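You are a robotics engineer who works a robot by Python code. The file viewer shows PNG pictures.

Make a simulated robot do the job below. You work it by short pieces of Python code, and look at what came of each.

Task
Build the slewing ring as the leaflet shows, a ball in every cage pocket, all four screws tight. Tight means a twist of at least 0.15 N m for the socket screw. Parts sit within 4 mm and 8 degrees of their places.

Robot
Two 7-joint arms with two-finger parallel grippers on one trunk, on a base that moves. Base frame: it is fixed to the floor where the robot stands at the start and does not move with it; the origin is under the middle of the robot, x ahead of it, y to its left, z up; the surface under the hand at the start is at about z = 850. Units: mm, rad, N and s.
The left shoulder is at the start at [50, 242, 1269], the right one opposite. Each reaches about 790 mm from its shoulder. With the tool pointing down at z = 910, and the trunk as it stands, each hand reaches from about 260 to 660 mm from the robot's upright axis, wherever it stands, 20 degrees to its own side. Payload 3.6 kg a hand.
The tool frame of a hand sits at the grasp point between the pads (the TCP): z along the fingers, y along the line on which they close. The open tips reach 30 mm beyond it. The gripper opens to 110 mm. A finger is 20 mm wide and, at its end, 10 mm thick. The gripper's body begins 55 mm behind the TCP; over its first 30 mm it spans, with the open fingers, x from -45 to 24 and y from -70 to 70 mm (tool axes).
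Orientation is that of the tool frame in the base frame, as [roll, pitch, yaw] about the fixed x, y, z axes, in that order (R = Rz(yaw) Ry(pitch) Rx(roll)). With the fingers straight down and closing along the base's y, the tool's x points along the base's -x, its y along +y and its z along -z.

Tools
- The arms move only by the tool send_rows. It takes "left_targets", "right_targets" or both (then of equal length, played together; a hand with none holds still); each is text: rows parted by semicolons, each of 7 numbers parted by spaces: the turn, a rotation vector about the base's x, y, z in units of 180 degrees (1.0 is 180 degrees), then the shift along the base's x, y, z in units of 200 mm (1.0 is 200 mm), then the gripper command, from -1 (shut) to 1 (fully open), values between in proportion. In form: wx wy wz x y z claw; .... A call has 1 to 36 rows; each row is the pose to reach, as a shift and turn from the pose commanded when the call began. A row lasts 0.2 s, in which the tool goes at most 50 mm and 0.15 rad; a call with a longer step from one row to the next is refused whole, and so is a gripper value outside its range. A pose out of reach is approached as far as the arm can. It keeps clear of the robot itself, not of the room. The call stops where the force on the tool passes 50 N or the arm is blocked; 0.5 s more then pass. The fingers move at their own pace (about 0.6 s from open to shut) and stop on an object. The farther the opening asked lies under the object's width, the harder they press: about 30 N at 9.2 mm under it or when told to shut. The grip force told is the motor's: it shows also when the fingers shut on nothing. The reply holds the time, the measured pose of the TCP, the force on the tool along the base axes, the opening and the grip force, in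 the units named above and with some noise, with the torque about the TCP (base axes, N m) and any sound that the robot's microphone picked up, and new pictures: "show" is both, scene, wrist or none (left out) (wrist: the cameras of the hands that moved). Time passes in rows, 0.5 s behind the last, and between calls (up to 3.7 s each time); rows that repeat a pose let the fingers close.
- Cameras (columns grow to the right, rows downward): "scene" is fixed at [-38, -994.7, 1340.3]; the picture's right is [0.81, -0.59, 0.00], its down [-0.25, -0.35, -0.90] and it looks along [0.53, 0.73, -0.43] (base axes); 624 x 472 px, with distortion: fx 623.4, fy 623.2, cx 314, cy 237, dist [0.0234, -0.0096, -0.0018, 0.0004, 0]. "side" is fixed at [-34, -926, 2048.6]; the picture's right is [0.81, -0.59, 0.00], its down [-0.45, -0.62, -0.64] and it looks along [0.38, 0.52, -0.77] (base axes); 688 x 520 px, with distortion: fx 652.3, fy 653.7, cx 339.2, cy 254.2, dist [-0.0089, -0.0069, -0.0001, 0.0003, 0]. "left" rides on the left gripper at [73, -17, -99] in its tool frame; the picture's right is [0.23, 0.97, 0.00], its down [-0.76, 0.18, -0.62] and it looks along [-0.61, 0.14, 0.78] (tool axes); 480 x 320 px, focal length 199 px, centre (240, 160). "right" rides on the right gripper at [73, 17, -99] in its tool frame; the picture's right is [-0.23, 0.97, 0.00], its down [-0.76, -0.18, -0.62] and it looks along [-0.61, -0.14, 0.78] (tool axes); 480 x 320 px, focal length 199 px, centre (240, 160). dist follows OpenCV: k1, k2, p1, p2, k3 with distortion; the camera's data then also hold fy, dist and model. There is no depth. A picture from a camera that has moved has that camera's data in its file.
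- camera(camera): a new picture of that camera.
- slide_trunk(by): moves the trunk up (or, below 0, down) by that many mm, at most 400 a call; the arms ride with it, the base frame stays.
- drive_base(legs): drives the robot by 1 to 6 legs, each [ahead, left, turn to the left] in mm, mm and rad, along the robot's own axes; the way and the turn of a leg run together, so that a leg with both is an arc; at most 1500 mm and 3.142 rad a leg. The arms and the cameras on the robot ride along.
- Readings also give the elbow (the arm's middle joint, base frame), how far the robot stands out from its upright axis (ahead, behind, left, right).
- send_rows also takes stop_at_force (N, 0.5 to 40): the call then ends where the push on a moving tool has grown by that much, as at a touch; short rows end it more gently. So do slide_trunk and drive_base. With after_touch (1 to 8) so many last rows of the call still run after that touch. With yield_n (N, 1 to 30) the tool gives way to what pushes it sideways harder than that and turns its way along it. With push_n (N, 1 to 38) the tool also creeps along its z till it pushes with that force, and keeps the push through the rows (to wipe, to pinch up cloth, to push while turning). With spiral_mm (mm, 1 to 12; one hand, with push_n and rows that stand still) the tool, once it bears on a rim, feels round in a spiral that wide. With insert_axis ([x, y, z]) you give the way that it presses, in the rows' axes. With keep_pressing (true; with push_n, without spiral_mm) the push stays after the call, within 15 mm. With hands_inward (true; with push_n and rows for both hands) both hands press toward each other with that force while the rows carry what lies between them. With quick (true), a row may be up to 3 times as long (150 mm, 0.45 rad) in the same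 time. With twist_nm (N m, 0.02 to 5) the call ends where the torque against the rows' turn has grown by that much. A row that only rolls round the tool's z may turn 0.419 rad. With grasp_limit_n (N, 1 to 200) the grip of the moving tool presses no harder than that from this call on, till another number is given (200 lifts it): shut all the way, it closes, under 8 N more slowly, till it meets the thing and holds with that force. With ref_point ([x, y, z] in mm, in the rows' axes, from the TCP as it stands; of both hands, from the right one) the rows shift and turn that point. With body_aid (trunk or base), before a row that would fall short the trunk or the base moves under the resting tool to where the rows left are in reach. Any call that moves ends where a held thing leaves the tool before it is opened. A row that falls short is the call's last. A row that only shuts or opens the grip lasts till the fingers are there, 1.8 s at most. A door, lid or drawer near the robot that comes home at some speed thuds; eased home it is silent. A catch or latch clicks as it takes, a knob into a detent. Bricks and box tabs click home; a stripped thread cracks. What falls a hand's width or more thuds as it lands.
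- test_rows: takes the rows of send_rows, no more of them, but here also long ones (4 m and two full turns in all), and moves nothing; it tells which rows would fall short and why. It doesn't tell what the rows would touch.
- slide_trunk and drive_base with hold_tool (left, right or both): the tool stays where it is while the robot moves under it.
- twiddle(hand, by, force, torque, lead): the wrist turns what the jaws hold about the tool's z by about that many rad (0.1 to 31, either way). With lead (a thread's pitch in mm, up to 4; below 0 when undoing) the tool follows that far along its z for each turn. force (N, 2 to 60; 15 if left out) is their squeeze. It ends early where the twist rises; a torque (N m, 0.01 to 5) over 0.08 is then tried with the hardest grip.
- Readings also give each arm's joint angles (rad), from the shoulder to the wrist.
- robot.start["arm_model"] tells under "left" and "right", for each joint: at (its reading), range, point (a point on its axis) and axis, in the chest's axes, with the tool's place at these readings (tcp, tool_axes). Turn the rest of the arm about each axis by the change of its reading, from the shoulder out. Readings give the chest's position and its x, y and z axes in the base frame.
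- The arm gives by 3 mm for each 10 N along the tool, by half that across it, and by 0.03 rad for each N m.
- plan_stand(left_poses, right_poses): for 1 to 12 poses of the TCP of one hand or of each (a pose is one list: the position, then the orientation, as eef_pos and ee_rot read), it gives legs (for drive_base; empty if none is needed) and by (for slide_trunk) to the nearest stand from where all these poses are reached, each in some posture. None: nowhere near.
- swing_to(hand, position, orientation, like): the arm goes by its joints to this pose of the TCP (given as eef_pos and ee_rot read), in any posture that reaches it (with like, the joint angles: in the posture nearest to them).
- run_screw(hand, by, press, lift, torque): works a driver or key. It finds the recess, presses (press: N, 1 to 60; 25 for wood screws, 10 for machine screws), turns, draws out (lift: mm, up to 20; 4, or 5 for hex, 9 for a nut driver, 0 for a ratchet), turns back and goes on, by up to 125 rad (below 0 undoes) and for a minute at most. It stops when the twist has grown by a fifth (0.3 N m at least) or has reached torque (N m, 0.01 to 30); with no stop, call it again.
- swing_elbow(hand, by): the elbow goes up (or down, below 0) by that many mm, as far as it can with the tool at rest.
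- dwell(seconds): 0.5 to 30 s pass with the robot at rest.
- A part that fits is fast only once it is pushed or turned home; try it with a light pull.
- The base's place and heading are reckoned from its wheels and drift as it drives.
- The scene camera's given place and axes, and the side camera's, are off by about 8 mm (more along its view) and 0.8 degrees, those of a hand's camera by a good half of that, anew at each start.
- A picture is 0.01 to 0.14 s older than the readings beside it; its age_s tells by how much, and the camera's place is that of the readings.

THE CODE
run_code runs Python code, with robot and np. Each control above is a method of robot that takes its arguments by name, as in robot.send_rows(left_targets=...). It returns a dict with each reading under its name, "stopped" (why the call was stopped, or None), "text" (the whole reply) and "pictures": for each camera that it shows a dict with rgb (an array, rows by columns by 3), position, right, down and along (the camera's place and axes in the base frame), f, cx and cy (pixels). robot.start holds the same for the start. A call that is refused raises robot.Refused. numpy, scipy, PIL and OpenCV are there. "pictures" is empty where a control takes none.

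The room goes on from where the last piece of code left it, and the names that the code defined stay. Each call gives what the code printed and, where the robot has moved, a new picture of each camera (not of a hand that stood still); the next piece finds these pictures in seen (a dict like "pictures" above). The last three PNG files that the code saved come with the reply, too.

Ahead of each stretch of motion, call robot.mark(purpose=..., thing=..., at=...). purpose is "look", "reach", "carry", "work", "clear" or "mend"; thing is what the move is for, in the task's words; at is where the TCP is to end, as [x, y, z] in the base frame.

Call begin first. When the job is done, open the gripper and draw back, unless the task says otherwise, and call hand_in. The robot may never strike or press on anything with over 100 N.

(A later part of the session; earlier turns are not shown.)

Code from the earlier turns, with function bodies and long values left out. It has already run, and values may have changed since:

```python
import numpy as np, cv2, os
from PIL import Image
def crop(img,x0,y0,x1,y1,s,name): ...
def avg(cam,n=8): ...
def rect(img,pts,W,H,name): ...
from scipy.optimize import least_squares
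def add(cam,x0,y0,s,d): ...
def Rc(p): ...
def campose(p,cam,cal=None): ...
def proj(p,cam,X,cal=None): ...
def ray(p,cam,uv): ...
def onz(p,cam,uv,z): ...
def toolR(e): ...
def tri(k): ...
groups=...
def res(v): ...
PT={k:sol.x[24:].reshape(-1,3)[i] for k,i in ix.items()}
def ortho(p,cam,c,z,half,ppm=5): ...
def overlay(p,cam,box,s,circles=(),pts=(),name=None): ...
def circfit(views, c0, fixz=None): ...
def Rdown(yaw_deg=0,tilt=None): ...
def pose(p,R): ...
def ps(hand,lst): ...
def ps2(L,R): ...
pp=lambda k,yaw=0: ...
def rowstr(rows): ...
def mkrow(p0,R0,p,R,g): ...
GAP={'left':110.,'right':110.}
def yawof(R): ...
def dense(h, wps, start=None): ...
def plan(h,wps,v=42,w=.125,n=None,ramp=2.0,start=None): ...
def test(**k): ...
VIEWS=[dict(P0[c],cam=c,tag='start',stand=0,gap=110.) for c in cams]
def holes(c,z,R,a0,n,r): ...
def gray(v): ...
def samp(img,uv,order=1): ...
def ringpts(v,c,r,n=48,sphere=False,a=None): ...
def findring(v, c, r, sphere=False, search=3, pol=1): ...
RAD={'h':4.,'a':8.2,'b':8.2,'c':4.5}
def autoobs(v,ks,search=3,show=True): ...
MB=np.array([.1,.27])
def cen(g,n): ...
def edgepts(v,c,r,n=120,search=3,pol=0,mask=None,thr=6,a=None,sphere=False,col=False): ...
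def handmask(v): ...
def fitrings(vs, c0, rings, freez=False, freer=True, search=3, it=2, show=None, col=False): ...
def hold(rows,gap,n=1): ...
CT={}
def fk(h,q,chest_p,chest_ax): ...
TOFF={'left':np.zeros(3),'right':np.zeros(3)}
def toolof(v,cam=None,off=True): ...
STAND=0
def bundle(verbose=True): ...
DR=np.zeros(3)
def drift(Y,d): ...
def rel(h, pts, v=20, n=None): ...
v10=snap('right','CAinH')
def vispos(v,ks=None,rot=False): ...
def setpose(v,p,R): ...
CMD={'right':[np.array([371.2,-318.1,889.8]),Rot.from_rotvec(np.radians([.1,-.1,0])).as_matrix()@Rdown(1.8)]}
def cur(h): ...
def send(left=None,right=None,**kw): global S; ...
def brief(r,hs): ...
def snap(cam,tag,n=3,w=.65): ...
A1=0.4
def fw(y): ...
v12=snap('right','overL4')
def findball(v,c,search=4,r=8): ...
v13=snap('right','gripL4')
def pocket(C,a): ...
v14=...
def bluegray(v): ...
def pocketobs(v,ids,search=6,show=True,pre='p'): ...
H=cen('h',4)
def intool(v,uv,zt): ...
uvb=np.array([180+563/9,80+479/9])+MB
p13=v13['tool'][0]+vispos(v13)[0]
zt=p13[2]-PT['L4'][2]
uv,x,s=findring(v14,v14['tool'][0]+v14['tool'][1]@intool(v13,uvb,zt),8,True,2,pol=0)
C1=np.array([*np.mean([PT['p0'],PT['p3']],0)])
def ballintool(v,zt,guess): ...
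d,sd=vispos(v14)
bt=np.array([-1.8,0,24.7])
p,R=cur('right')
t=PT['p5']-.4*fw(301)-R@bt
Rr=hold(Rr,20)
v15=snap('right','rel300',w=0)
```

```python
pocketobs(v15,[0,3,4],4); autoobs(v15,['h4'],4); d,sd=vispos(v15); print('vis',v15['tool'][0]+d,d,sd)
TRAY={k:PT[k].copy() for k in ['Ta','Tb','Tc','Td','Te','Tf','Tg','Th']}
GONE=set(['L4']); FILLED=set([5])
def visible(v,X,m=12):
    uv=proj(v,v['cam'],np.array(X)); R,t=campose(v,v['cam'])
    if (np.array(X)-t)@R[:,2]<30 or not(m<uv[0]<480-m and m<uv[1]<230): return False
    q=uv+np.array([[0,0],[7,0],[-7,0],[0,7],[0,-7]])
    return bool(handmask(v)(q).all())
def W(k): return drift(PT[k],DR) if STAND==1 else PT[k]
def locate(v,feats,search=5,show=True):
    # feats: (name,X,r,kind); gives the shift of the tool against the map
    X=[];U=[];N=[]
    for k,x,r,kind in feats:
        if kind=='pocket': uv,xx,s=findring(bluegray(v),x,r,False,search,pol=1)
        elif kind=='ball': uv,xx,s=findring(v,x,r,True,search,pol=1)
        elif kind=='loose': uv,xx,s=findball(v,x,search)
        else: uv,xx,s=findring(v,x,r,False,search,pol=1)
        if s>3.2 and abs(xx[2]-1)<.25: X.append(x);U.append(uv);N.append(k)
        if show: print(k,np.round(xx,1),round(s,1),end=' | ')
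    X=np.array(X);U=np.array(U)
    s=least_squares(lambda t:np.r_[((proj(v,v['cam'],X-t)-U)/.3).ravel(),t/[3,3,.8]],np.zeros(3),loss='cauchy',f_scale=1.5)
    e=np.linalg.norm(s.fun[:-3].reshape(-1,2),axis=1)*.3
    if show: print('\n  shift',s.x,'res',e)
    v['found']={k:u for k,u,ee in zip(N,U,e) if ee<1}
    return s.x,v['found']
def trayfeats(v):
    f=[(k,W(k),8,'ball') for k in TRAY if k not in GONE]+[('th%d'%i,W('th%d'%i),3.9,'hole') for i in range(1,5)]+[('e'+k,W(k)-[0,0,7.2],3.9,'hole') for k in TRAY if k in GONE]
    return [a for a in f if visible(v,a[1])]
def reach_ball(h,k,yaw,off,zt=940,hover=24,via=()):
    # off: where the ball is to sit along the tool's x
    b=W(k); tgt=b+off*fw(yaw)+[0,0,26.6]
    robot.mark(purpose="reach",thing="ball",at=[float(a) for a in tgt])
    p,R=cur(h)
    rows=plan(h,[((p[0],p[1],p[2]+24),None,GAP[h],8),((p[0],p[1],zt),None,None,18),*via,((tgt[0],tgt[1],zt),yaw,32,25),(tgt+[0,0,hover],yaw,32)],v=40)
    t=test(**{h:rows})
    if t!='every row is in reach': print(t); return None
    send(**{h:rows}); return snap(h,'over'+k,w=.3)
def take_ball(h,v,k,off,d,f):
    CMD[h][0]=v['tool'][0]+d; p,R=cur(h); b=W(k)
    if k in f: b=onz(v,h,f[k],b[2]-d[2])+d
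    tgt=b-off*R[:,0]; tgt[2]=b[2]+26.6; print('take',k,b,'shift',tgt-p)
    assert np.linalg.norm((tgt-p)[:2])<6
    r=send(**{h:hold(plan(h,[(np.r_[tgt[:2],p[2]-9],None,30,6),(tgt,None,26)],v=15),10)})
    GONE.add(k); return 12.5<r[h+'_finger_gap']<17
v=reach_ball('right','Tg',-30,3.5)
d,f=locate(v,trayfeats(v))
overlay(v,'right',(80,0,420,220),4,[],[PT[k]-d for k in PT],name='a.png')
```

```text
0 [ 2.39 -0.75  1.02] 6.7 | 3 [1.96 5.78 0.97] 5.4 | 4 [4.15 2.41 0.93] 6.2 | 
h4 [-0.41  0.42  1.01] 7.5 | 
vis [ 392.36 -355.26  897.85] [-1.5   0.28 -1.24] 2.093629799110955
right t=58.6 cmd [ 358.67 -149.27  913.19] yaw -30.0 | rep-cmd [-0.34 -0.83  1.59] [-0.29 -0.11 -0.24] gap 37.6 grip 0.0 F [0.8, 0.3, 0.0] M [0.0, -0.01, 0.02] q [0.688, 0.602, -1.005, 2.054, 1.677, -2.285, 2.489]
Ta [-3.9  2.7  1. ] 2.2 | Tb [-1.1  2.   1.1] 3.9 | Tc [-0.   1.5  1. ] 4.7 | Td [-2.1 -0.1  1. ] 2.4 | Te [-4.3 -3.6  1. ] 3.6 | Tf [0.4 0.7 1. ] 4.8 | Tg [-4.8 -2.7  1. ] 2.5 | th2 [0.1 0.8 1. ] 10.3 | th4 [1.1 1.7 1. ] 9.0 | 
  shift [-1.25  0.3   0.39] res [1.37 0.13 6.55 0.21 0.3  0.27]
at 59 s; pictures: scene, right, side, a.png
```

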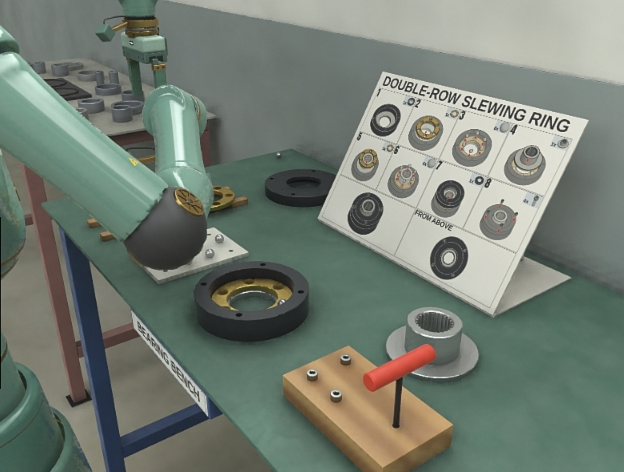

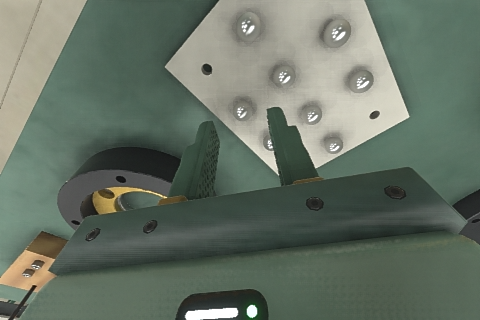

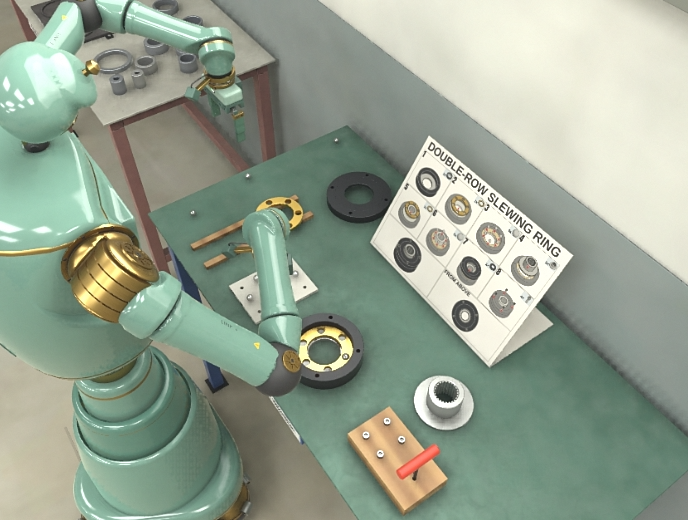

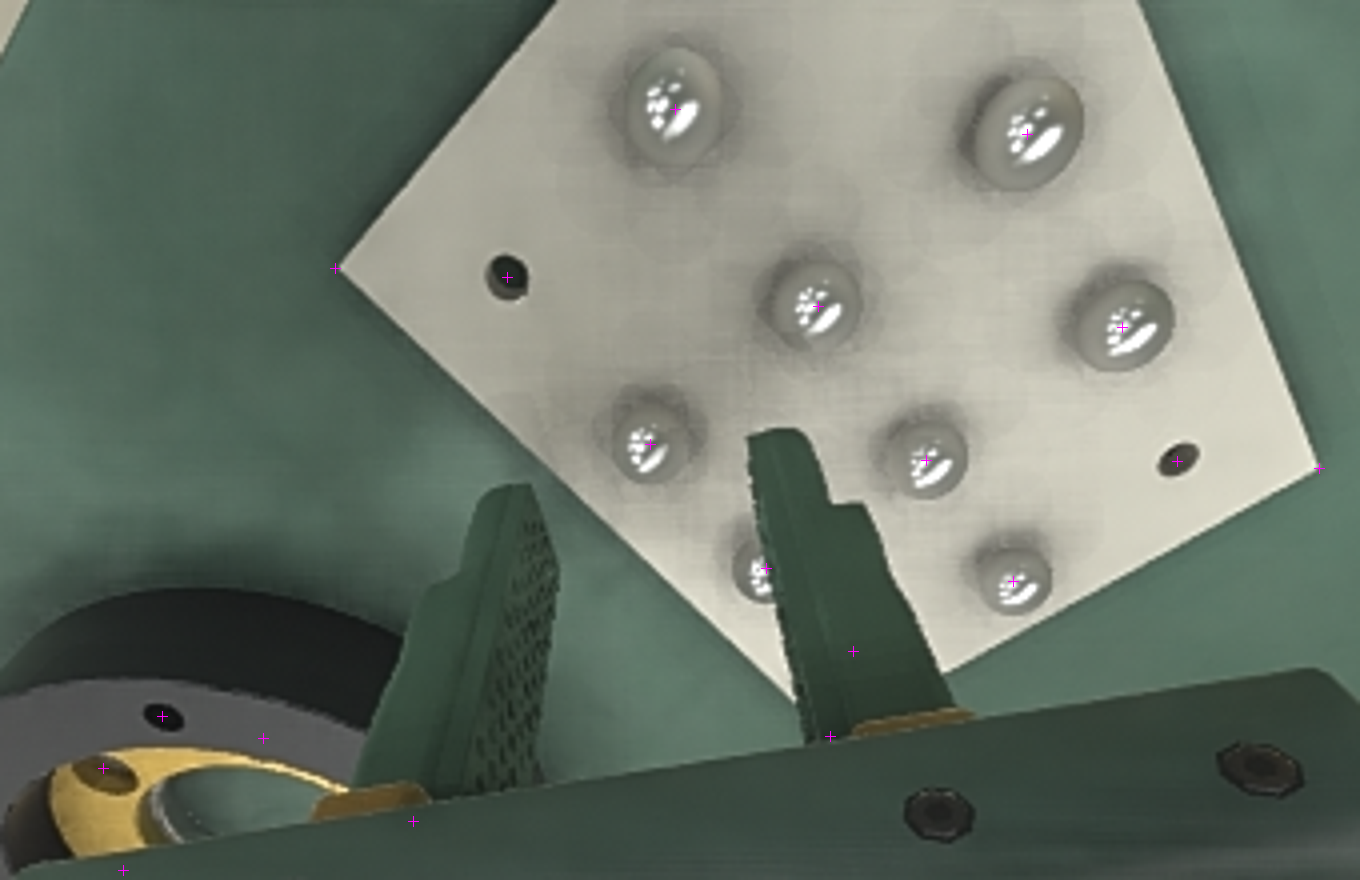

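```python
plan0=plan
def plan(h,wps,**k):
    rows=plan0(h,wps,**k); g=[(r[6]+1)*55 for r in rows]; last=GAP[h]; fin=g[-1]
    for i,r in enumerate(rows):
        if abs(g[i]-last)>=5 and (abs(g[i]-fin)>=5 or abs(g[i]-fin)<1e-3): last=g[i]
        elif abs(g[i]-last)>=5 and all(abs(a-fin)<5 for a in g[i:]): last=fin
        r[6]=last/55-1
    if abs(last-fin)>1e-3: rows[-1][6]=fin/55-1
    return rows
def fitcage(v,C,A,ids,search=6,rb=37.,show=True,zprior=.8):
    # centre (in this view's frame) and angle of a cage from its empty pockets
    U=[];I=[]
    for i in ids:
        x=pocket(C,A+60*i)
        if not visible(v,x,8): continue
        uv,xx,s=findring(bluegray(v),x,8.4,False,search,pol=1)
        if show: print('p',i,np.round(xx,1),round(s,1),end=' | ')
        if s>4 and abs(xx[2]-1)<.12: U.append(uv);I.append(i)
    return np.array(U),I
U,I=fitcage(v15,C1,4,[0,1,2,3,4]); 
s=least_squares(lambda x:np.r_[((proj(v15,'right',np.array([pocket(C1+x[:3],x[3]+60*i) for i in I]))-U)/.3).ravel(),x[:3]/[2,2,1]],[0,0,0,4.]); print(s.x,s.fun*.3)
A1=s.x[3]; v15['obs']={'h4':v15['obs']['h4']}
GAP['right']=32
ok=take_ball('right',v,'Tg',3.5,d,{})
print(ok)
def carry_ball(h,C,A,i,yaw,off,zt=940,zh=920,via=()):
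    t2=pocket(C,A+60*i)+off*fw(yaw)+[0,0,34]
    robot.mark(purpose="carry",thing="ball",at=[float(a) for a in t2])
    p,R=cur(h)
    rows=plan(h,[((p[0],p[1],zt),None,10,28),*via,((t2[0],t2[1],zt),yaw,10,18),((t2[0],t2[1],zh),yaw,10)],v=40)
    t=test(**{h:rows})
    if t!='every row is in reach': print(t); return None
    send(**{h:rows}); return snap(h,'overP%d'%i,w=.3)
if ok:
    v=carry_ball('right',C1,A1,2,A1-60,3.5)
    overlay(v,'right',(80,0,420,220),4,holes(C1,C1[2],48,A1,6,8.4)+holes(H,H[2],72,43.5,4,4.3),name='b.png')
```

```text
p 0 [0.3 2.8 1. ] 6.8 | p 3 [2.3 1.1 1. ] 5.4 | p 4 [1.5 0.3 0.9] 6.1 | [ 1.21 -0.89 -0.62  3.22] [ 0.07 -0.2   0.29 -0.06 -0.46  0.31  0.18 -0.13 -0.19]
take Tg [ 355.64 -147.52  862.59] shift [  1.49   0.28 -25.5 ]
right t=60.3 cmd [ 358.67 -149.27  889.19] yaw -30.0 | rep-cmd [0.83 1.63 0.37] [-0.26  0.19 -0.25] gap 14.4 grip 16.0 F [0.2, -0.2, 0.8] M [-0.01, -0.01, -0.04] q [0.632, 0.576, -0.993, 1.99, 1.566, -2.215, 2.388]
True
right t=62.8 cmd [ 345.88 -279.88  920.  ] yaw -56.8 | rep-cmd [-1.04  2.63 -1.77] [-0.11  0.01  0.15] gap 14.4 grip 15.8 F [0.1, 0.2, -0.4] M [-0.01, -0.02, -0.04] q [0.506, 0.977, -0.778, 2.143, 1.651, -2.023, 2.559]
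at 63 s; pictures: scene, right, side, b.png
```

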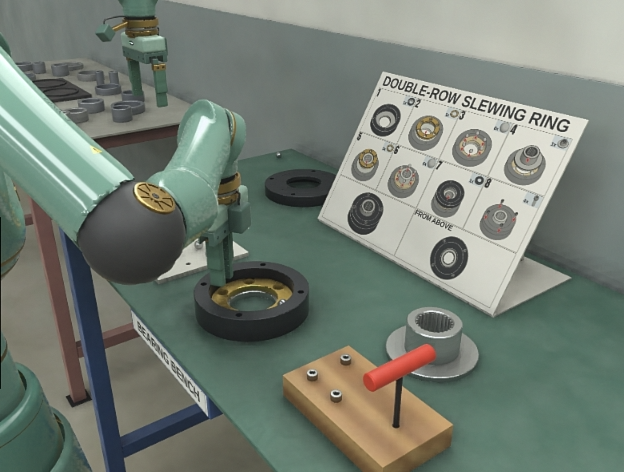

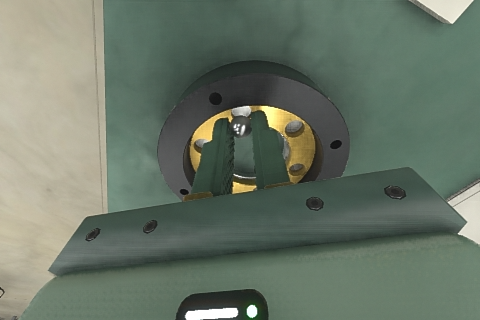

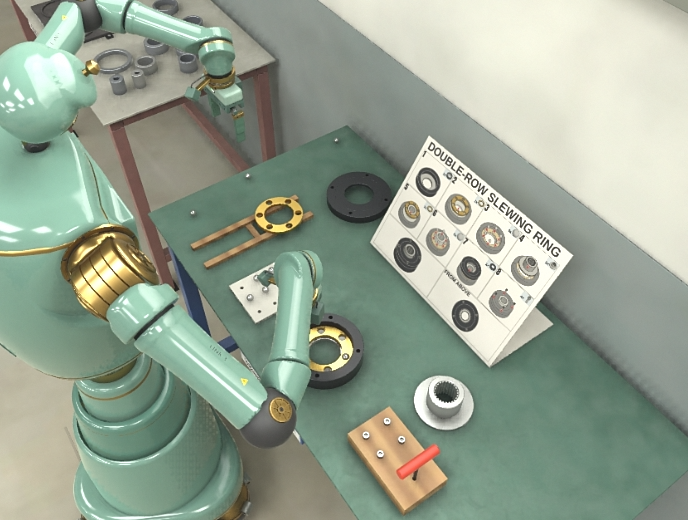

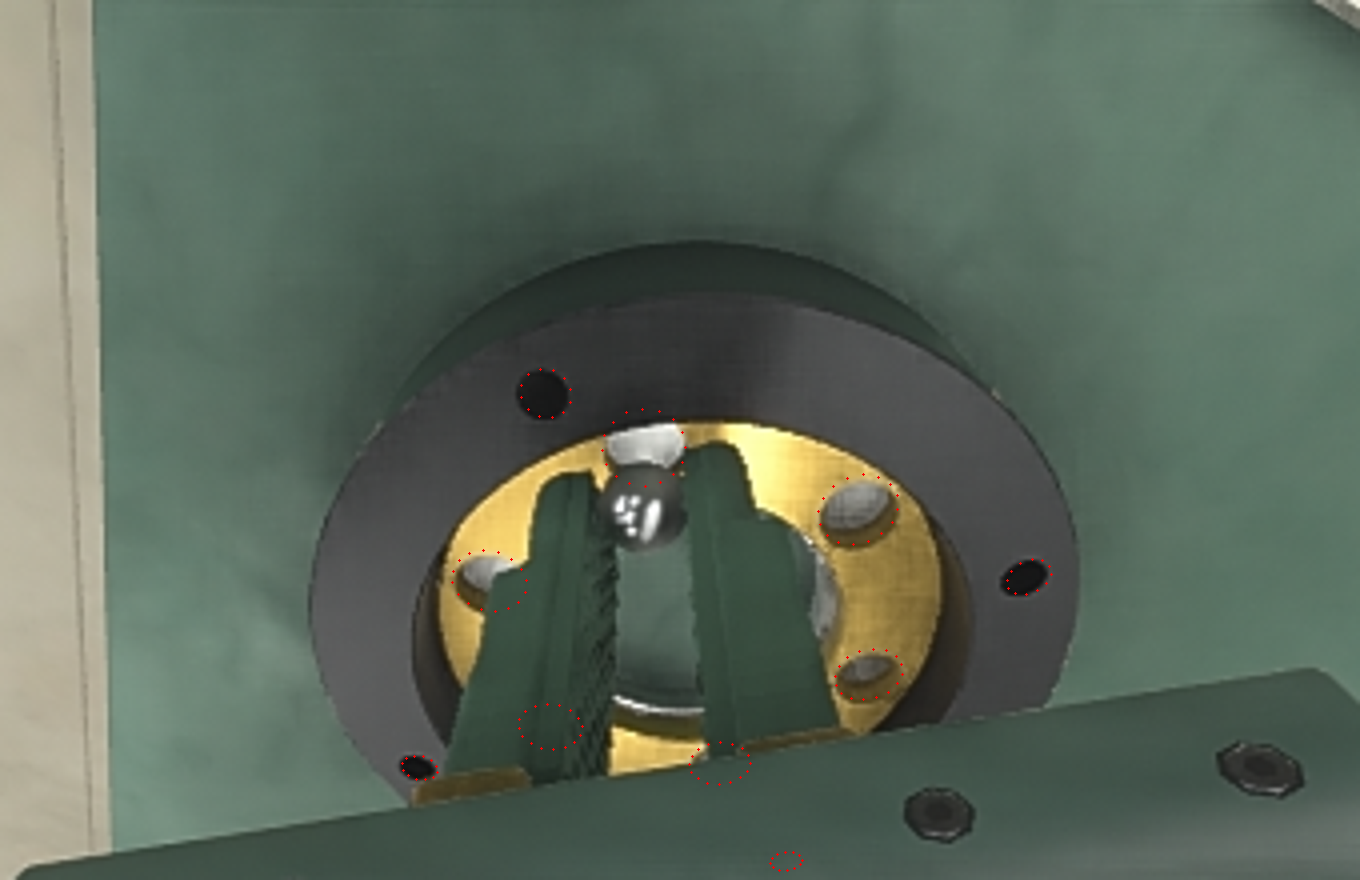

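```python
def aim_pocket(v,C,A,i,off,filled,zt=26.3,show=True):
    h=v['cam']; X=[];U=[]
    for k in ('h1','h2','h3','h4'):
        if visible(v,W(k),8):
            uv,xx,s=findring(v,W(k),4.35,False,6,pol=1)
            if s>4.5 and abs(xx[2]-1)<.15: X.append(W(k));U.append(uv)
            if show: print(k,np.round(xx,1),round(s,1),end=' | ')
    Up,I=fitcage(v,C,A,[j for j in range(6) if j not in filled],show=show)
    def res(x):
        P=np.array(X+[pocket(C+[x[4],x[5],0],x[3]+60*j) for j in I])
        return np.r_[((proj(v,h,P-x[:3])-np.array(U+list(Up)))/.3).ravel(),x[:3]/[2,2,.8],(x[3]-A)/1.5,x[4:]/.4]
    s=least_squares(res,np.r_[0,0,0,A,0,0],loss='cauchy',f_scale=1.5); x=s.x
    p,R=v['tool']; uv,xx,sc=findring(v,p+R@np.array([off,0,zt]),8,True,4,pol=0); bt=intool(v,uv,zt)
    print('\n  shift',x[:3],'angle %.2f'%x[3],'cage off',x[4:],'res',np.linalg.norm(s.fun[:-6].reshape(-1,2),axis=1)*.3,'ball',bt,xx,round(sc,1))
    good=len(X)+len(I)>=2 and abs(bt[1])<1 and abs(bt[0]-off)<3
    return x,bt,good
def drop_ball(v,C,x,bt,i,zrel=34.,gap=20):
    h=v['cam']; CMD[h][0]=v['tool'][0]+x[:3]; p,R=cur(h)
    t=pocket(C+[x[4],x[5],0],x[3]+60*i)-R@np.array([bt[0],0,bt[2]]); t[2]=C[2]+zrel; print('  lower by',t-p)
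    assert np.linalg.norm((t-p)[:2])<6
    r=send(**{h:hold(plan(h,[(np.r_[t[:2],p[2]-5],None,10,4),(t,None,10)],v=12),gap)})
    return r
x,bt,good=aim_pocket(v,C1,A1,2,3.5,FILLED)
if good:
    A1=x[3]; drop_ball(v,C1,x,bt,2,33.5); FILLED.add(2)
    v=snap('right','rel',w=0); crop(v['rgb'],150,40,350,190,5,'a.png')
```

```text
h1 [-1.   0.3  1. ] 5.0 | h2 [-1.2  0.3  1. ] 6.6 | 
  shift [0.62 0.57 0.14] angle 3.22 cage off [0. 0.] res [0.07 0.08] ball [ 2.81 -0.23 26.3 ] [-0.1   0.91  0.98] 4.9
  lower by [ -0.27  -1.83 -19.13]
right t=64.1 cmd [ 345.5  -279.3   899.77] yaw -56.8 | rep-cmd [ 0.2  -0.37 -0.02] [-0.04 -0.01 -0.39] gap 19.8 grip 0.0 F [-0.3, -0.2, 0.1] M [0.01, 0.0, 0.01] q [0.468, 0.958, -0.778, 2.103, 1.585, -1.972, 2.512]
at 64 s; pictures: scene, right, side, a.png
```

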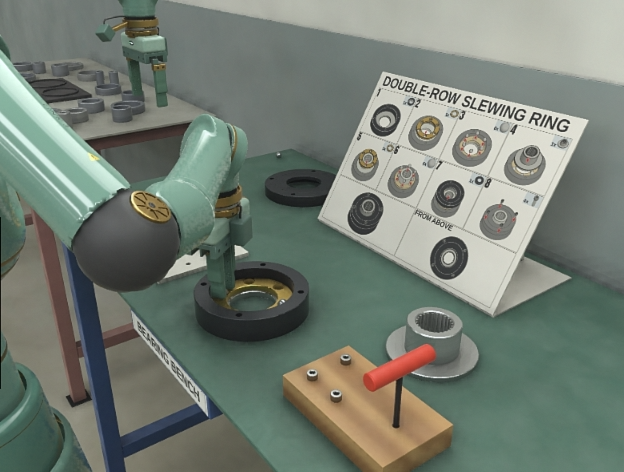

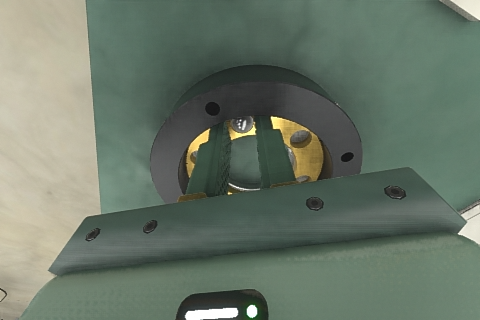

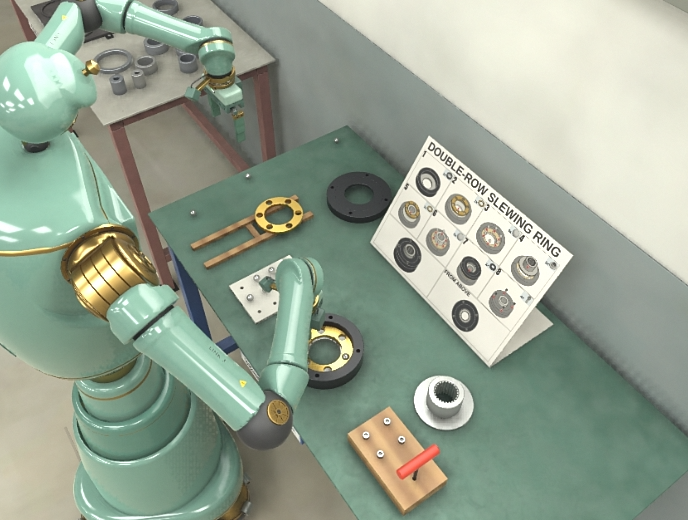

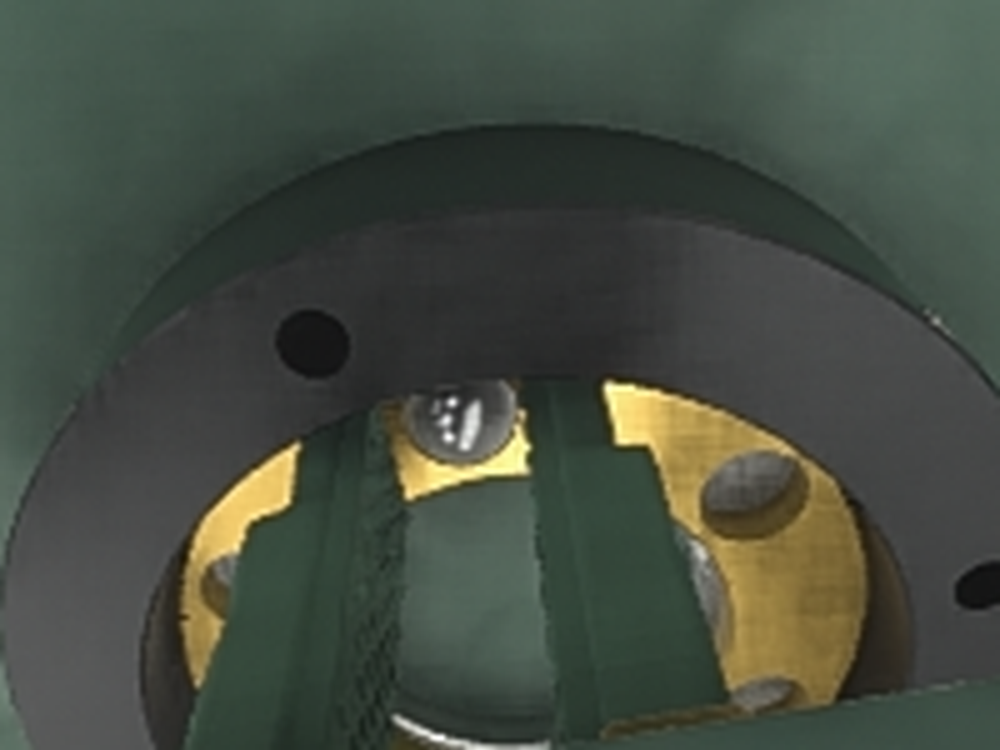

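```python
def handmask(v,dil=5):
    if v['cam'] not in('left','right'): return None
    if '_m' not in v:
        p,R=v['tool']; g=v['gap']/2; m=np.zeros((320,480),np.uint8)
        def box(x0,x1,y0,y1,z0,z1):
            P=np.array([[x,y,z] for x in(x0,x1) for y in(y0,y1) for z in(z0,z1)])@R.T+p
            cv2.fillConvexPoly(m,cv2.convexHull(np.int32(proj(v,v['cam'],P))),1)
        for s in(1,-1): box(-10,10,s*g,s*(g+10),5,30); box(-10,10,s*g,s*(g+15),-45,6); box(-12,12,s*g,s*(g+19),-55,-43)
        box(-22,22,-68,68,-75,-55); m[240:]=1
        v['_m']=cv2.dilate(m,np.ones((dil,dil),np.uint8))
    m=v['_m']
    return lambda uv: m[np.clip(uv[:,1].astype(int),0,319),np.clip(uv[:,0].astype(int),0,479)]==0
def visible(v,X,m=12):
    uv=proj(v,v['cam'],np.array(X)); R,t=campose(v,v['cam'])
    if (np.array(X)-t)@R[:,2]<30 or not(m<uv[0]<480-m and m<uv[1]<230): return False
    q=uv+np.array([[0,0],[4,0],[-4,0],[0,4],[0,-4]])
    return bool(handmask(v)(q).all())
def locate(v,feats,search=4,show=True):
    X=[];U=[];N=[]
    for k,x,r,kind in feats:
        if kind=='pocket': uv,xx,s=findring(bluegray(v),x,r,False,search,pol=1)
        elif kind=='ball': uv,xx,s=findring(v,x,r,True,search,pol=1)
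        elif kind=='loose': uv,xx,s=findball(v,x,search)
        else: uv,xx,s=findring(v,x,r,False,search,pol=1)
        if s>{'ball':4.4,'loose':3}.get(kind,5) and abs(xx[2]-1)<.2: X.append(x);U.append(uv);N.append(k)
        if show: print(k,np.round(xx,1),round(s,1),end=' | ')
    if not X: return np.zeros(3),{}
    X=np.array(X);U=np.array(U)
    s=least_squares(lambda t:np.r_[((proj(v,v['cam'],X-t)-U)/.3).ravel(),t/[2,2,.8]],np.zeros(3),loss='cauchy',f_scale=1.5)
    e=np.linalg.norm(s.fun[:-3].reshape(-1,2),axis=1)*.3
    if show: print('\n  shift',s.x,'res',e)
    v['found']={k:u for k,u,ee in zip(N,U,e) if ee<1}
    return s.x,v['found']
def cycle(h,k,C,A,i,ypick,yplace,off,filled,zt=940,zh=920,zrel=33.5):
    v=reach_ball(h,k,ypick,off,zt)
    if v is None: return None
    d,f=locate(v,trayfeats(v))
    if len(f)<2: print('few features'); return None
    if not take_ball(h,v,k,off,d,{}): print('no ball'); return None
    v=carry_ball(h,C,A,i,yplace,off,zt,zh)
    if v is None: return None
    x,bt,good=aim_pocket(v,C,A,i,off,filled)
    if not good: print('not good'); return None
    drop_ball(v,C,x,bt,i,zrel); filled.add(i)
    v=snap(h,'rel',w=0); crop(v['rgb'],130,20,370,200,4,'r%d.png'%i)
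    return x[3]
a=cycle('right','Th',C1,A1,0,-15,A1,-3.5,FILLED)
if a is not None: A1=a
```

```text
right t=66.5 cmd [ 392.2  -147.75  913.13] yaw -15.0 | rep-cmd [ 0.43 -0.18  1.03] [-0.28 -0.07 -0.08] gap 31.5 grip 0.1 F [0.6, -0.1, 0.8] M [-0.02, -0.01, 0.02] q [0.712, 0.536, -0.949, 1.922, 1.67, -2.299, 2.135]
Tc [-0.1 -0.5  1. ] 4.6 | Td [-4.4 -3.4  1.1] 2.1 | Te [-0.7 -0.9  1.1] 3.9 | Tf [ 1.4 -0.5  0.9] 4.0 | Th [ 1.  -1.4  1.1] 3.9 | th2 [ 0.5 -0.3  1. ] 10.3 | th3 [ 0.8 -0.1  1. ] 10.6 | eTg [0.2 0.3 1. ] 9.2 | 
  shift [ 0.03 -0.25  0.04] res [0.51 0.27 0.55 0.52]
take Th [ 395.58 -148.66  862.53] shift [ -0.33   0.37 -24.76]
right t=68.3 cmd [ 392.2  -147.75  889.13] yaw -15.0 | rep-cmd [ 1.12 -1.01 -1.  ] [-0.25 -0.06 -0.07] gap 14.3 grip 15.8 F [-1.2, 0.1, 0.7] M [0.01, 0.02, 0.0] q [0.656, 0.517, -0.935, 1.866, 1.56, -2.224, 2.033]
right t=70.2 cmd [ 414.69 -314.6   920.  ] yaw 3.2 | rep-cmd [-0.51  1.41  0.56] [-0.41 -0.04 -0.26] gap 14.3 grip 16.0 F [0.3, 0.0, 0.0] M [-0.01, 0.01, -0.01] q [0.529, 0.831, -0.581, 1.869, 1.693, -2.176, 1.328]
h2 [ 1.1 -0.3  1. ] 6.8 | h3 [ 1.4 -0.1  1. ] 6.8 | p 0 [ 0.4 -0.3  1. ] 2.8 | p 1 [0.2 1.9 1. ] 7.1 | p 4 [1.4 2.6 1. ] 7.8 | 
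  shift [-0.24 -0.9   0.33] angle 3.26 cage off [ 1.24 -0.72] res [0.22 0.09 0.07 0.08] ball [-3.24 -0.62 26.3 ] [-0.91 -0.14  0.99] 4.4
  lower by [  2.09  -0.76 -20.95]
right t=71.4 cmd [ 416.18 -315.28  899.77] yaw 3.2 | rep-cmd [ 0.78 -0.27 -0.18] [-0.01  0.01  0.02] gap 20.8 grip 0.1 F [0.2, -0.4, 0.4] M [0.0, -0.01, -0.02] q [0.496, 0.798, -0.572, 1.817, 1.611, -2.112, 1.244]
at 71 s; pictures: scene, right, side, r0.png
```

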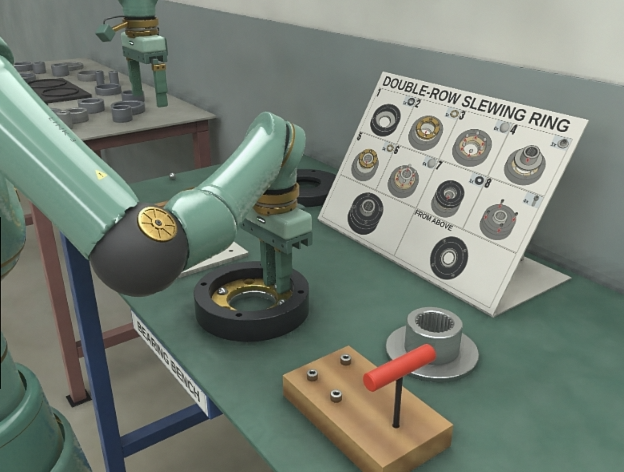

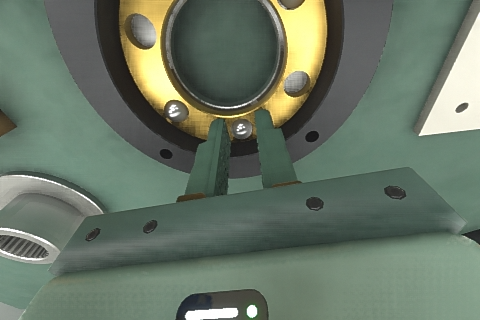

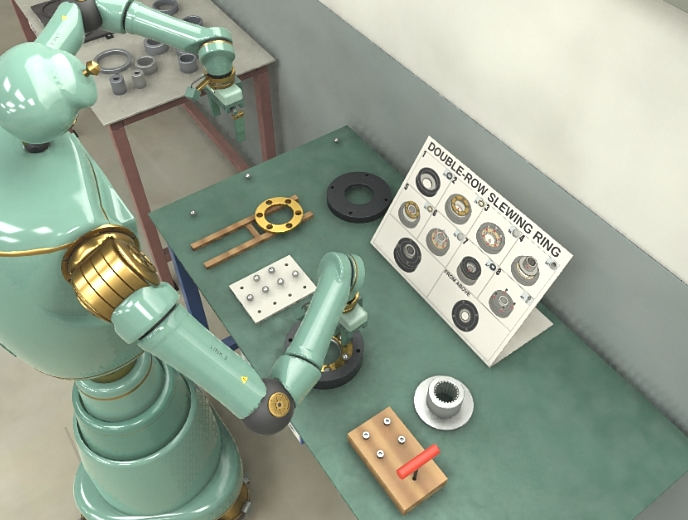

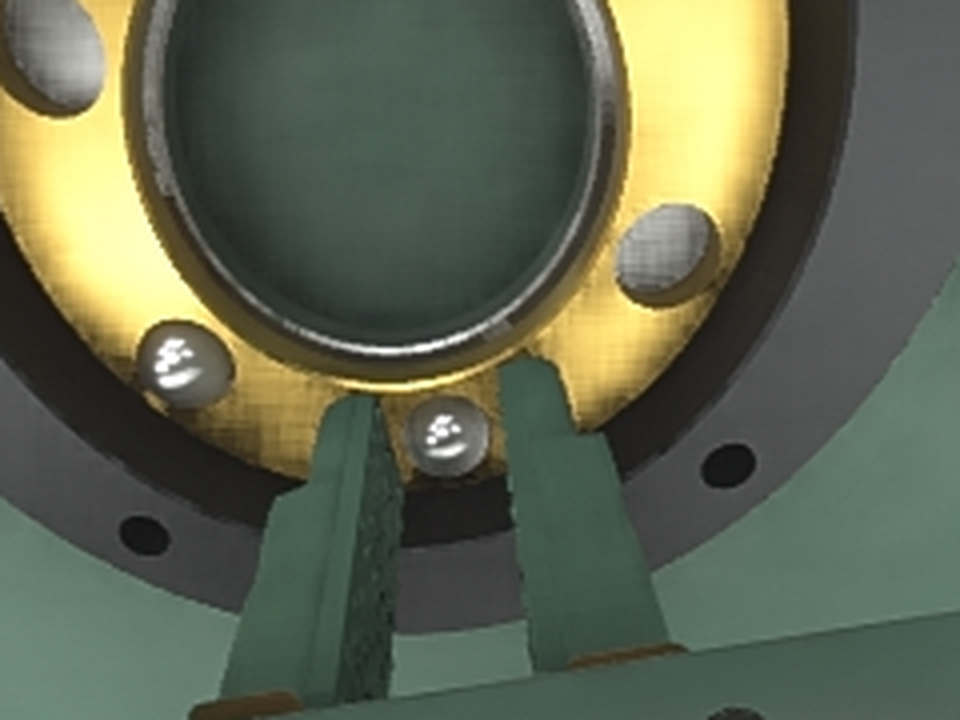

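```python
C1=C1+[1.1,-.65,0]; print(C1,H)
a=cycle('right','Td',C1,A1,3,5,A1,3.5,FILLED)
if a is not None: A1=a
```

```text
[ 371.36 -317.76  866.27] [ 371.3  -317.98  883.47]
right t=73.6 cmd [ 360.39 -106.95  912.67] yaw 5.0 | rep-cmd [ 2.13  0.82 -2.28] [-0.02 -0.06 -0.12] gap 32.3 grip 0.0 F [-0.3, -0.4, -0.4] M [-0.01, -0.04, -0.01] q [0.681, 0.454, -1.009, 1.972, 1.656, -2.367, 1.943]
Ta [-2.3 -3.3  1. ] 1.7 | Tb [-3.6 -4.2  1. ] 2.5 | Td [-4.1 -4.1  1. ] 1.8 | Te [ 1.2 -0.6  1.1] 4.6 | Tf [ 1.2 -0.   1. ] 5.9 | th1 [ 1.6 -0.   1. ] 9.1 | th4 [1.  0.4 1. ] 9.4 | eTg [0.8 0.8 1. ] 10.0 | 
  shift [-0.11 -0.93 -0.36] res [0.84 0.38 0.15 0.35 0.72]
take Td [ 356.9  -107.26  862.07] shift [ -1.39   0.36 -22.05]
right t=75.5 cmd [ 360.39 -106.95  888.67] yaw 5.0 | rep-cmd [ 1.69 -0.74  1.71] [-0.07 -0.05 -0.18] gap 14.5 grip 15.8 F [0.8, -0.6, 2.2] M [-0.04, 0.01, 0.01] q [0.632, 0.438, -0.998, 1.93, 1.559, -2.306, 1.857]
right t=77.7 cmd [ 326.93 -320.28  920.  ] yaw 3.3 | rep-cmd [ 0.66 -0.77  2.42] [-0.4  -0.25 -0.04] gap 14.5 grip 15.6 F [-1.2, -0.1, -0.1] M [0.0, -0.02, 0.0] q [0.25, 1.045, -0.497, 2.185, 1.644, -2.016, 1.384]
h1 [1.3 1.1 1. ] 7.3 | h4 [0.5 1.1 1. ] 6.9 | p 1 [0.9 1.3 1. ] 6.6 | p 3 [0.8 0.4 1. ] 2.6 | 
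  shift [-0.45 -0.57 -1.15] angle 2.94 cage off [0.09 0.12] res [0.02 0.06 0.1 ] ball [ 5.51 -0.3  26.3 ] [-1.06 -2.42  0.99] 4.9
  lower by [  2.08   1.61 -20.77]
right t=79.0 cmd [ 329.02 -319.78  899.77] yaw 3.3 | rep-cmd [-1.97  2.5   1.78] [-0.36 -0.13 -0.19] gap 19.7 grip 0.0 F [0.0, 0.2, 0.3] M [-0.01, -0.01, 0.06] q [0.229, 1.004, -0.513, 2.145, 1.573, -1.986, 1.347]
at 79 s; pictures: scene, right, side, r3.png
```

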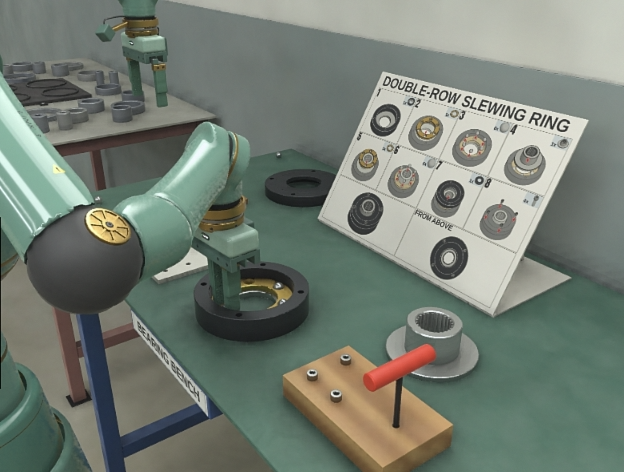

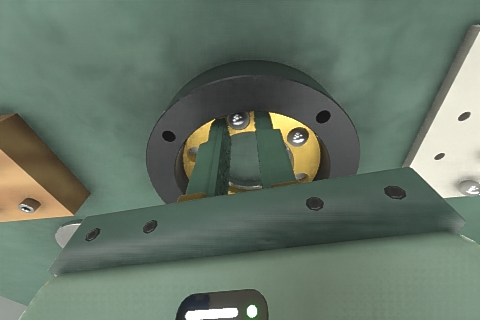

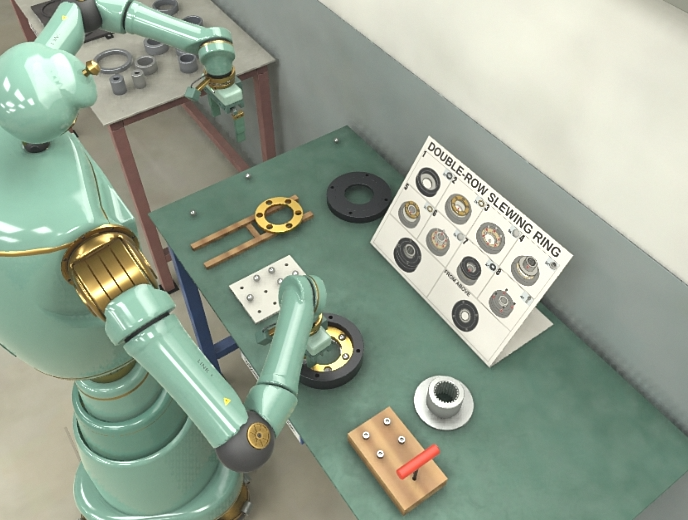

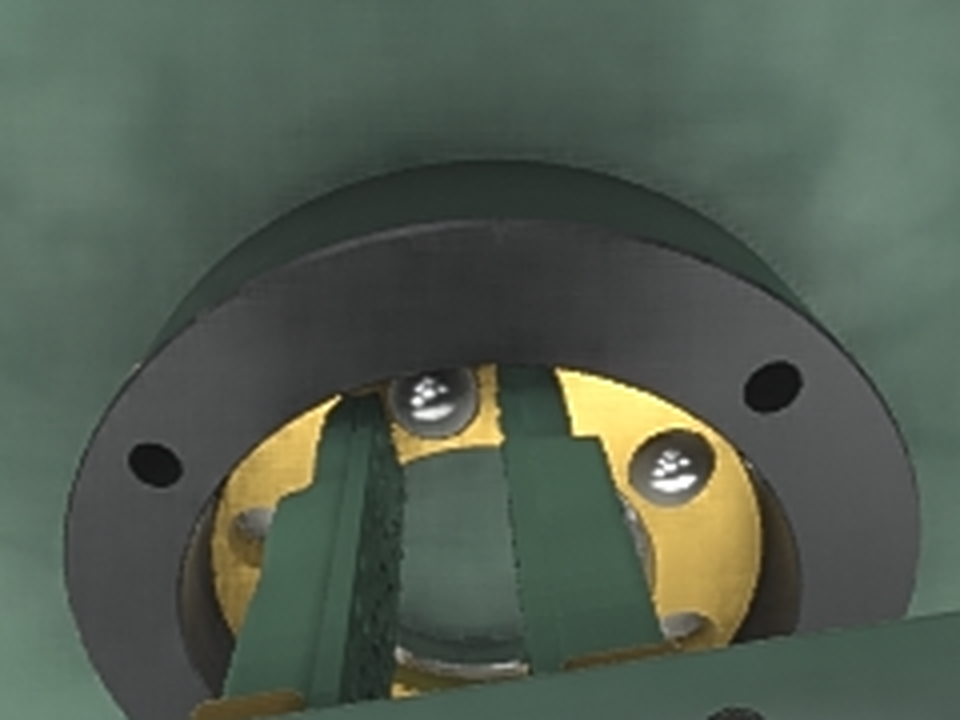

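```python
a=cycle('right','Tb',C1,A1,1,35,A1+60,-3.5,FILLED)
if a is not None: A1=a
```

```text
right t=82.0 cmd [354.93 -69.6  912.9 ] yaw 35.0 | rep-cmd [0.45 0.14 0.43] [ 0.12 -0.13 -0.11] gap 31.6 grip 0.1 F [0.1, -0.1, 0.3] M [0.0, -0.04, 0.02] q [0.726, 0.367, -1.082, 1.943, 1.667, -2.386, 1.513]
Ta [ 4.6 -3.4  1.1] 2.1 | Tb [ 0.4 -0.6  1.1] 3.4 | Te [-0.1  0.8  0.9] 4.8 | Tf [ 1.4 -0.2  1.1] 3.4 | th1 [1.3 0.5 1. ] 8.7 | th3 [1.  0.6 1. ] 10.8 | th4 [1.  0.3 1.1] 10.0 | eTd [0.3 0.5 1. ] 9.9 | eTg [0.6 0.7 1. ] 10.7 | eTh [0.6 0.7 1. ] 11.3 | 
  shift [ 0.12 -0.78 -0.76] res [0.82 0.15 0.44 0.18 0.54 0.17 0.09]
take Tb [357.79 -67.6  862.3 ] shift [ -0.43   0.69 -23.54]
right t=83.7 cmd [354.93 -69.6  888.9 ] yaw 35.0 | rep-cmd [ 0.4  -0.16  0.45] [ 0.09  0.   -0.08] gap 14.5 grip 16.4 F [0.2, 0.2, 0.6] M [0.01, 0.04, -0.04] q [0.67, 0.354, -1.07, 1.897, 1.559, -2.32, 1.419]
right t=85.9 cmd [ 391.6  -278.13  920.  ] yaw 62.9 | rep-cmd [-1.79  2.01 -0.67] [ 0.05 -0.09 -0.28] gap 14.5 grip 16.5 F [1.0, -0.8, 0.5] M [-0.01, 0.0, 0.0] q [0.461, 0.759, -0.564, 1.983, 1.693, -2.285, 0.443]
h1 [-0.7  0.2  1. ] 5.8 | h3 [-1.  1.  1.] 6.7 | p 1 [-0.9 -1.4  1. ] 4.5 | 
  shift [-0.47  0.24 -0.21] angle 2.86 cage off [-0.12 -0.32] res [0.14 0.67 1.35] ball [-1.81  3.01 26.3 ] [ 3.6  -2.79  0.98] 4.2
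not good
at 86 s; pictures: scene, right, side
```

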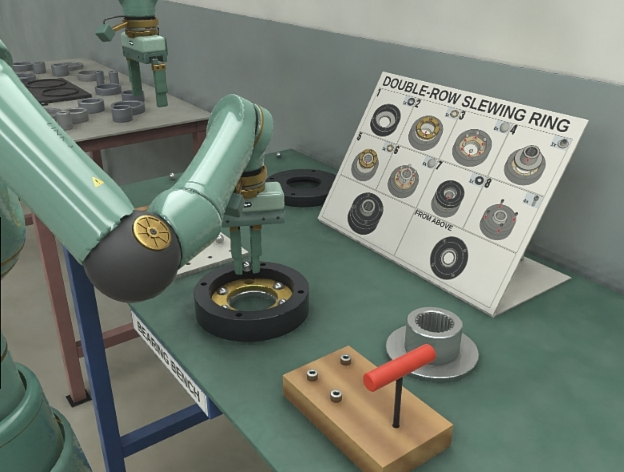

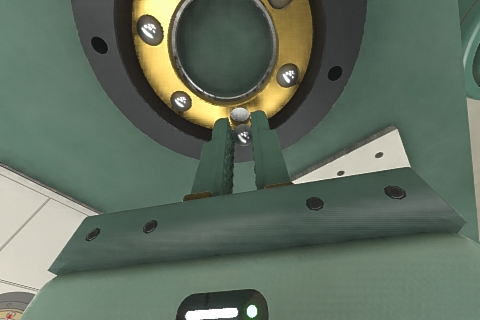

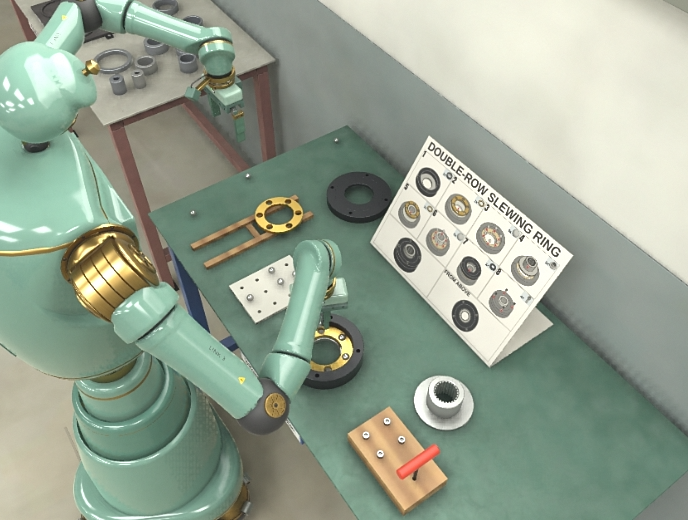

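```python
def heldball(v,off,zt=26.3):
    p,R=v['tool']; best=[]
    for xo in np.arange(off-4,off+4.01,.2):
        uv,nr=ringpts(v,p+R@np.array([xo,-.2,zt]),8,40,True)
        d=np.sqrt(sum((samp(v['f32'][...,j],uv+.6*nr)-samp(v['f32'][...,j],uv-.6*nr))**2 for j in range(3))/3)
        best.append((np.mean(np.sqrt(d+1)),xo))
    s,xo=max(best); return np.array([xo,-.2,zt]),s
v=VIEWS[-1]; bt,s=heldball(v,-3.5); print(bt,s)
im=overlay(v,'right',(190,85,290,165),10,[tuple(pocket(C1,A1+60))+(8.4,)])
p,R=v['tool']
for u,w in ringpts(v,p+R@bt,8,24,True)[0]: cv2.circle(im,(int((u-190)*10),int((w-85)*10)),2,(0,255,255),-1)
Image.fromarray(im).save('a.png')
```

```text
[ 0.5 -0.2 26.3] 3.9887433
at 86 s; pictures: a.png
```

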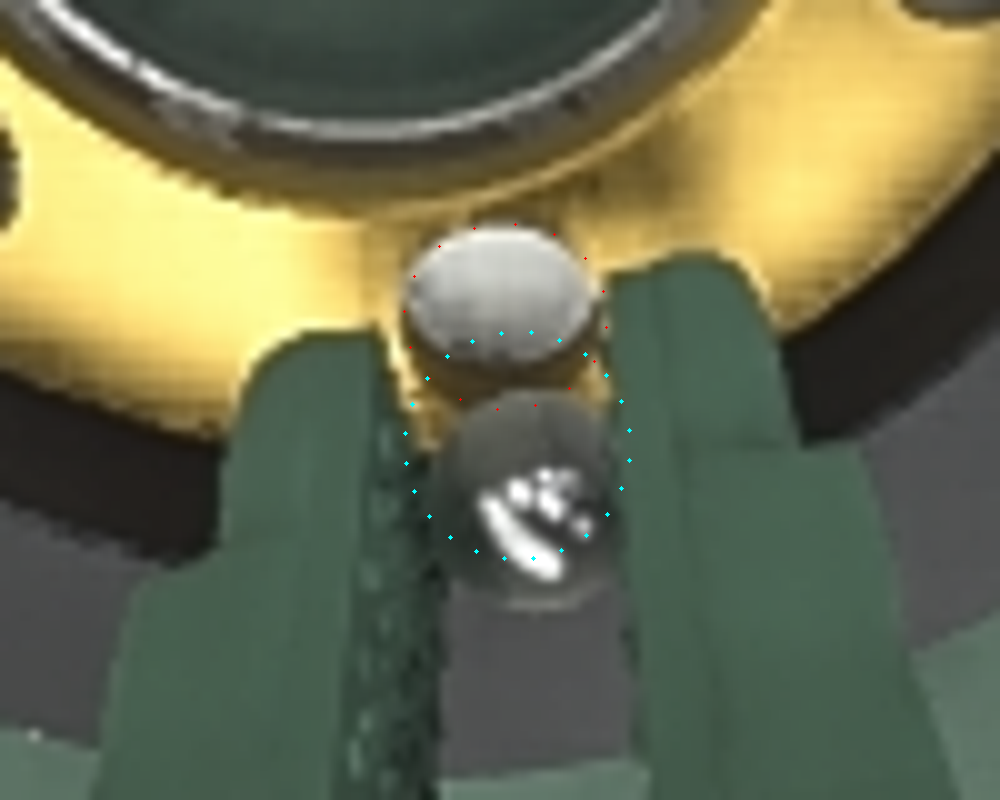

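```python
def heldball(v,off,zt=26.3):
    p,R=v['tool']; best=[]; f=np.minimum(v['f32'],140)
    for xo in np.arange(off-4,off+4.01,.2):
        uv,nr=ringpts(v,p+R@np.array([xo,-.1,zt]),7.9,60,True)
        d=np.sqrt(sum((samp(f[...,j],uv+.6*nr)-samp(f[...,j],uv-.6*nr))**2 for j in range(3))/3)
        best.append((np.mean(np.minimum(d,12)),xo))
    s,xo=max(best); return np.array([xo,-.1,zt]),s
for w in VIEWS:
    if w['tag'].startswith('overP'): print(w['tag'],heldball(w,3.5 if w['tag'] in('overP2','overP3') else -3.5))
bt=intool(v,np.array([243.5,135.0])+MB,26.3); print(bt)
x,_,_=aim_pocket(v,C1,A1,1,-3.5,FILLED)
x[4:]=0
drop_ball(v,C1,x,bt,1,33.5); FILLED.add(1)
v=snap('right','rel',w=0); crop(v['rgb'],130,20,370,200,4,'a.png')
```

```text
overP300 (array([-1.7, -0.1, 26.3]), np.float32(8.692453))
overP2 (array([ 3.1, -0.1, 26.3]), np.float32(9.525939))
overP0 (array([-3.1, -0.1, 26.3]), np.float32(8.217002))
overP3 (array([ 6.1, -0.1, 26.3]), np.float32(10.996653))
overP1 (array([-3.3, -0.1, 26.3]), np.float32(8.763001))
[-4.33  0.09 26.3 ]
h1 [-0.7  0.2  1. ] 5.8 | h3 [-1.  1.  1.] 6.7 | p 1 [-0.9 -1.4  1. ] 4.5 | 
  shift [-0.47  0.24 -0.21] angle 2.86 cage off [-0.12 -0.32] res [0.14 0.67 1.35] ball [-1.81  3.01 26.3 ] [ 3.6  -2.79  0.98] 4.2
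  lower by [  1.4   -2.41 -19.55]
right t=87.3 cmd [ 391.29 -278.9   899.77] yaw 62.9 | rep-cmd [ 0.29 -0.38  1.43] [ 0.07 -0.03 -0.15] gap 20.4 grip 0.1 F [0.1, -0.4, 0.2] M [-0.03, 0.05, 0.0] q [0.424, 0.735, -0.548, 1.941, 1.616, -2.232, 0.365]
at 87 s; pictures: scene, right, side, a.png
```

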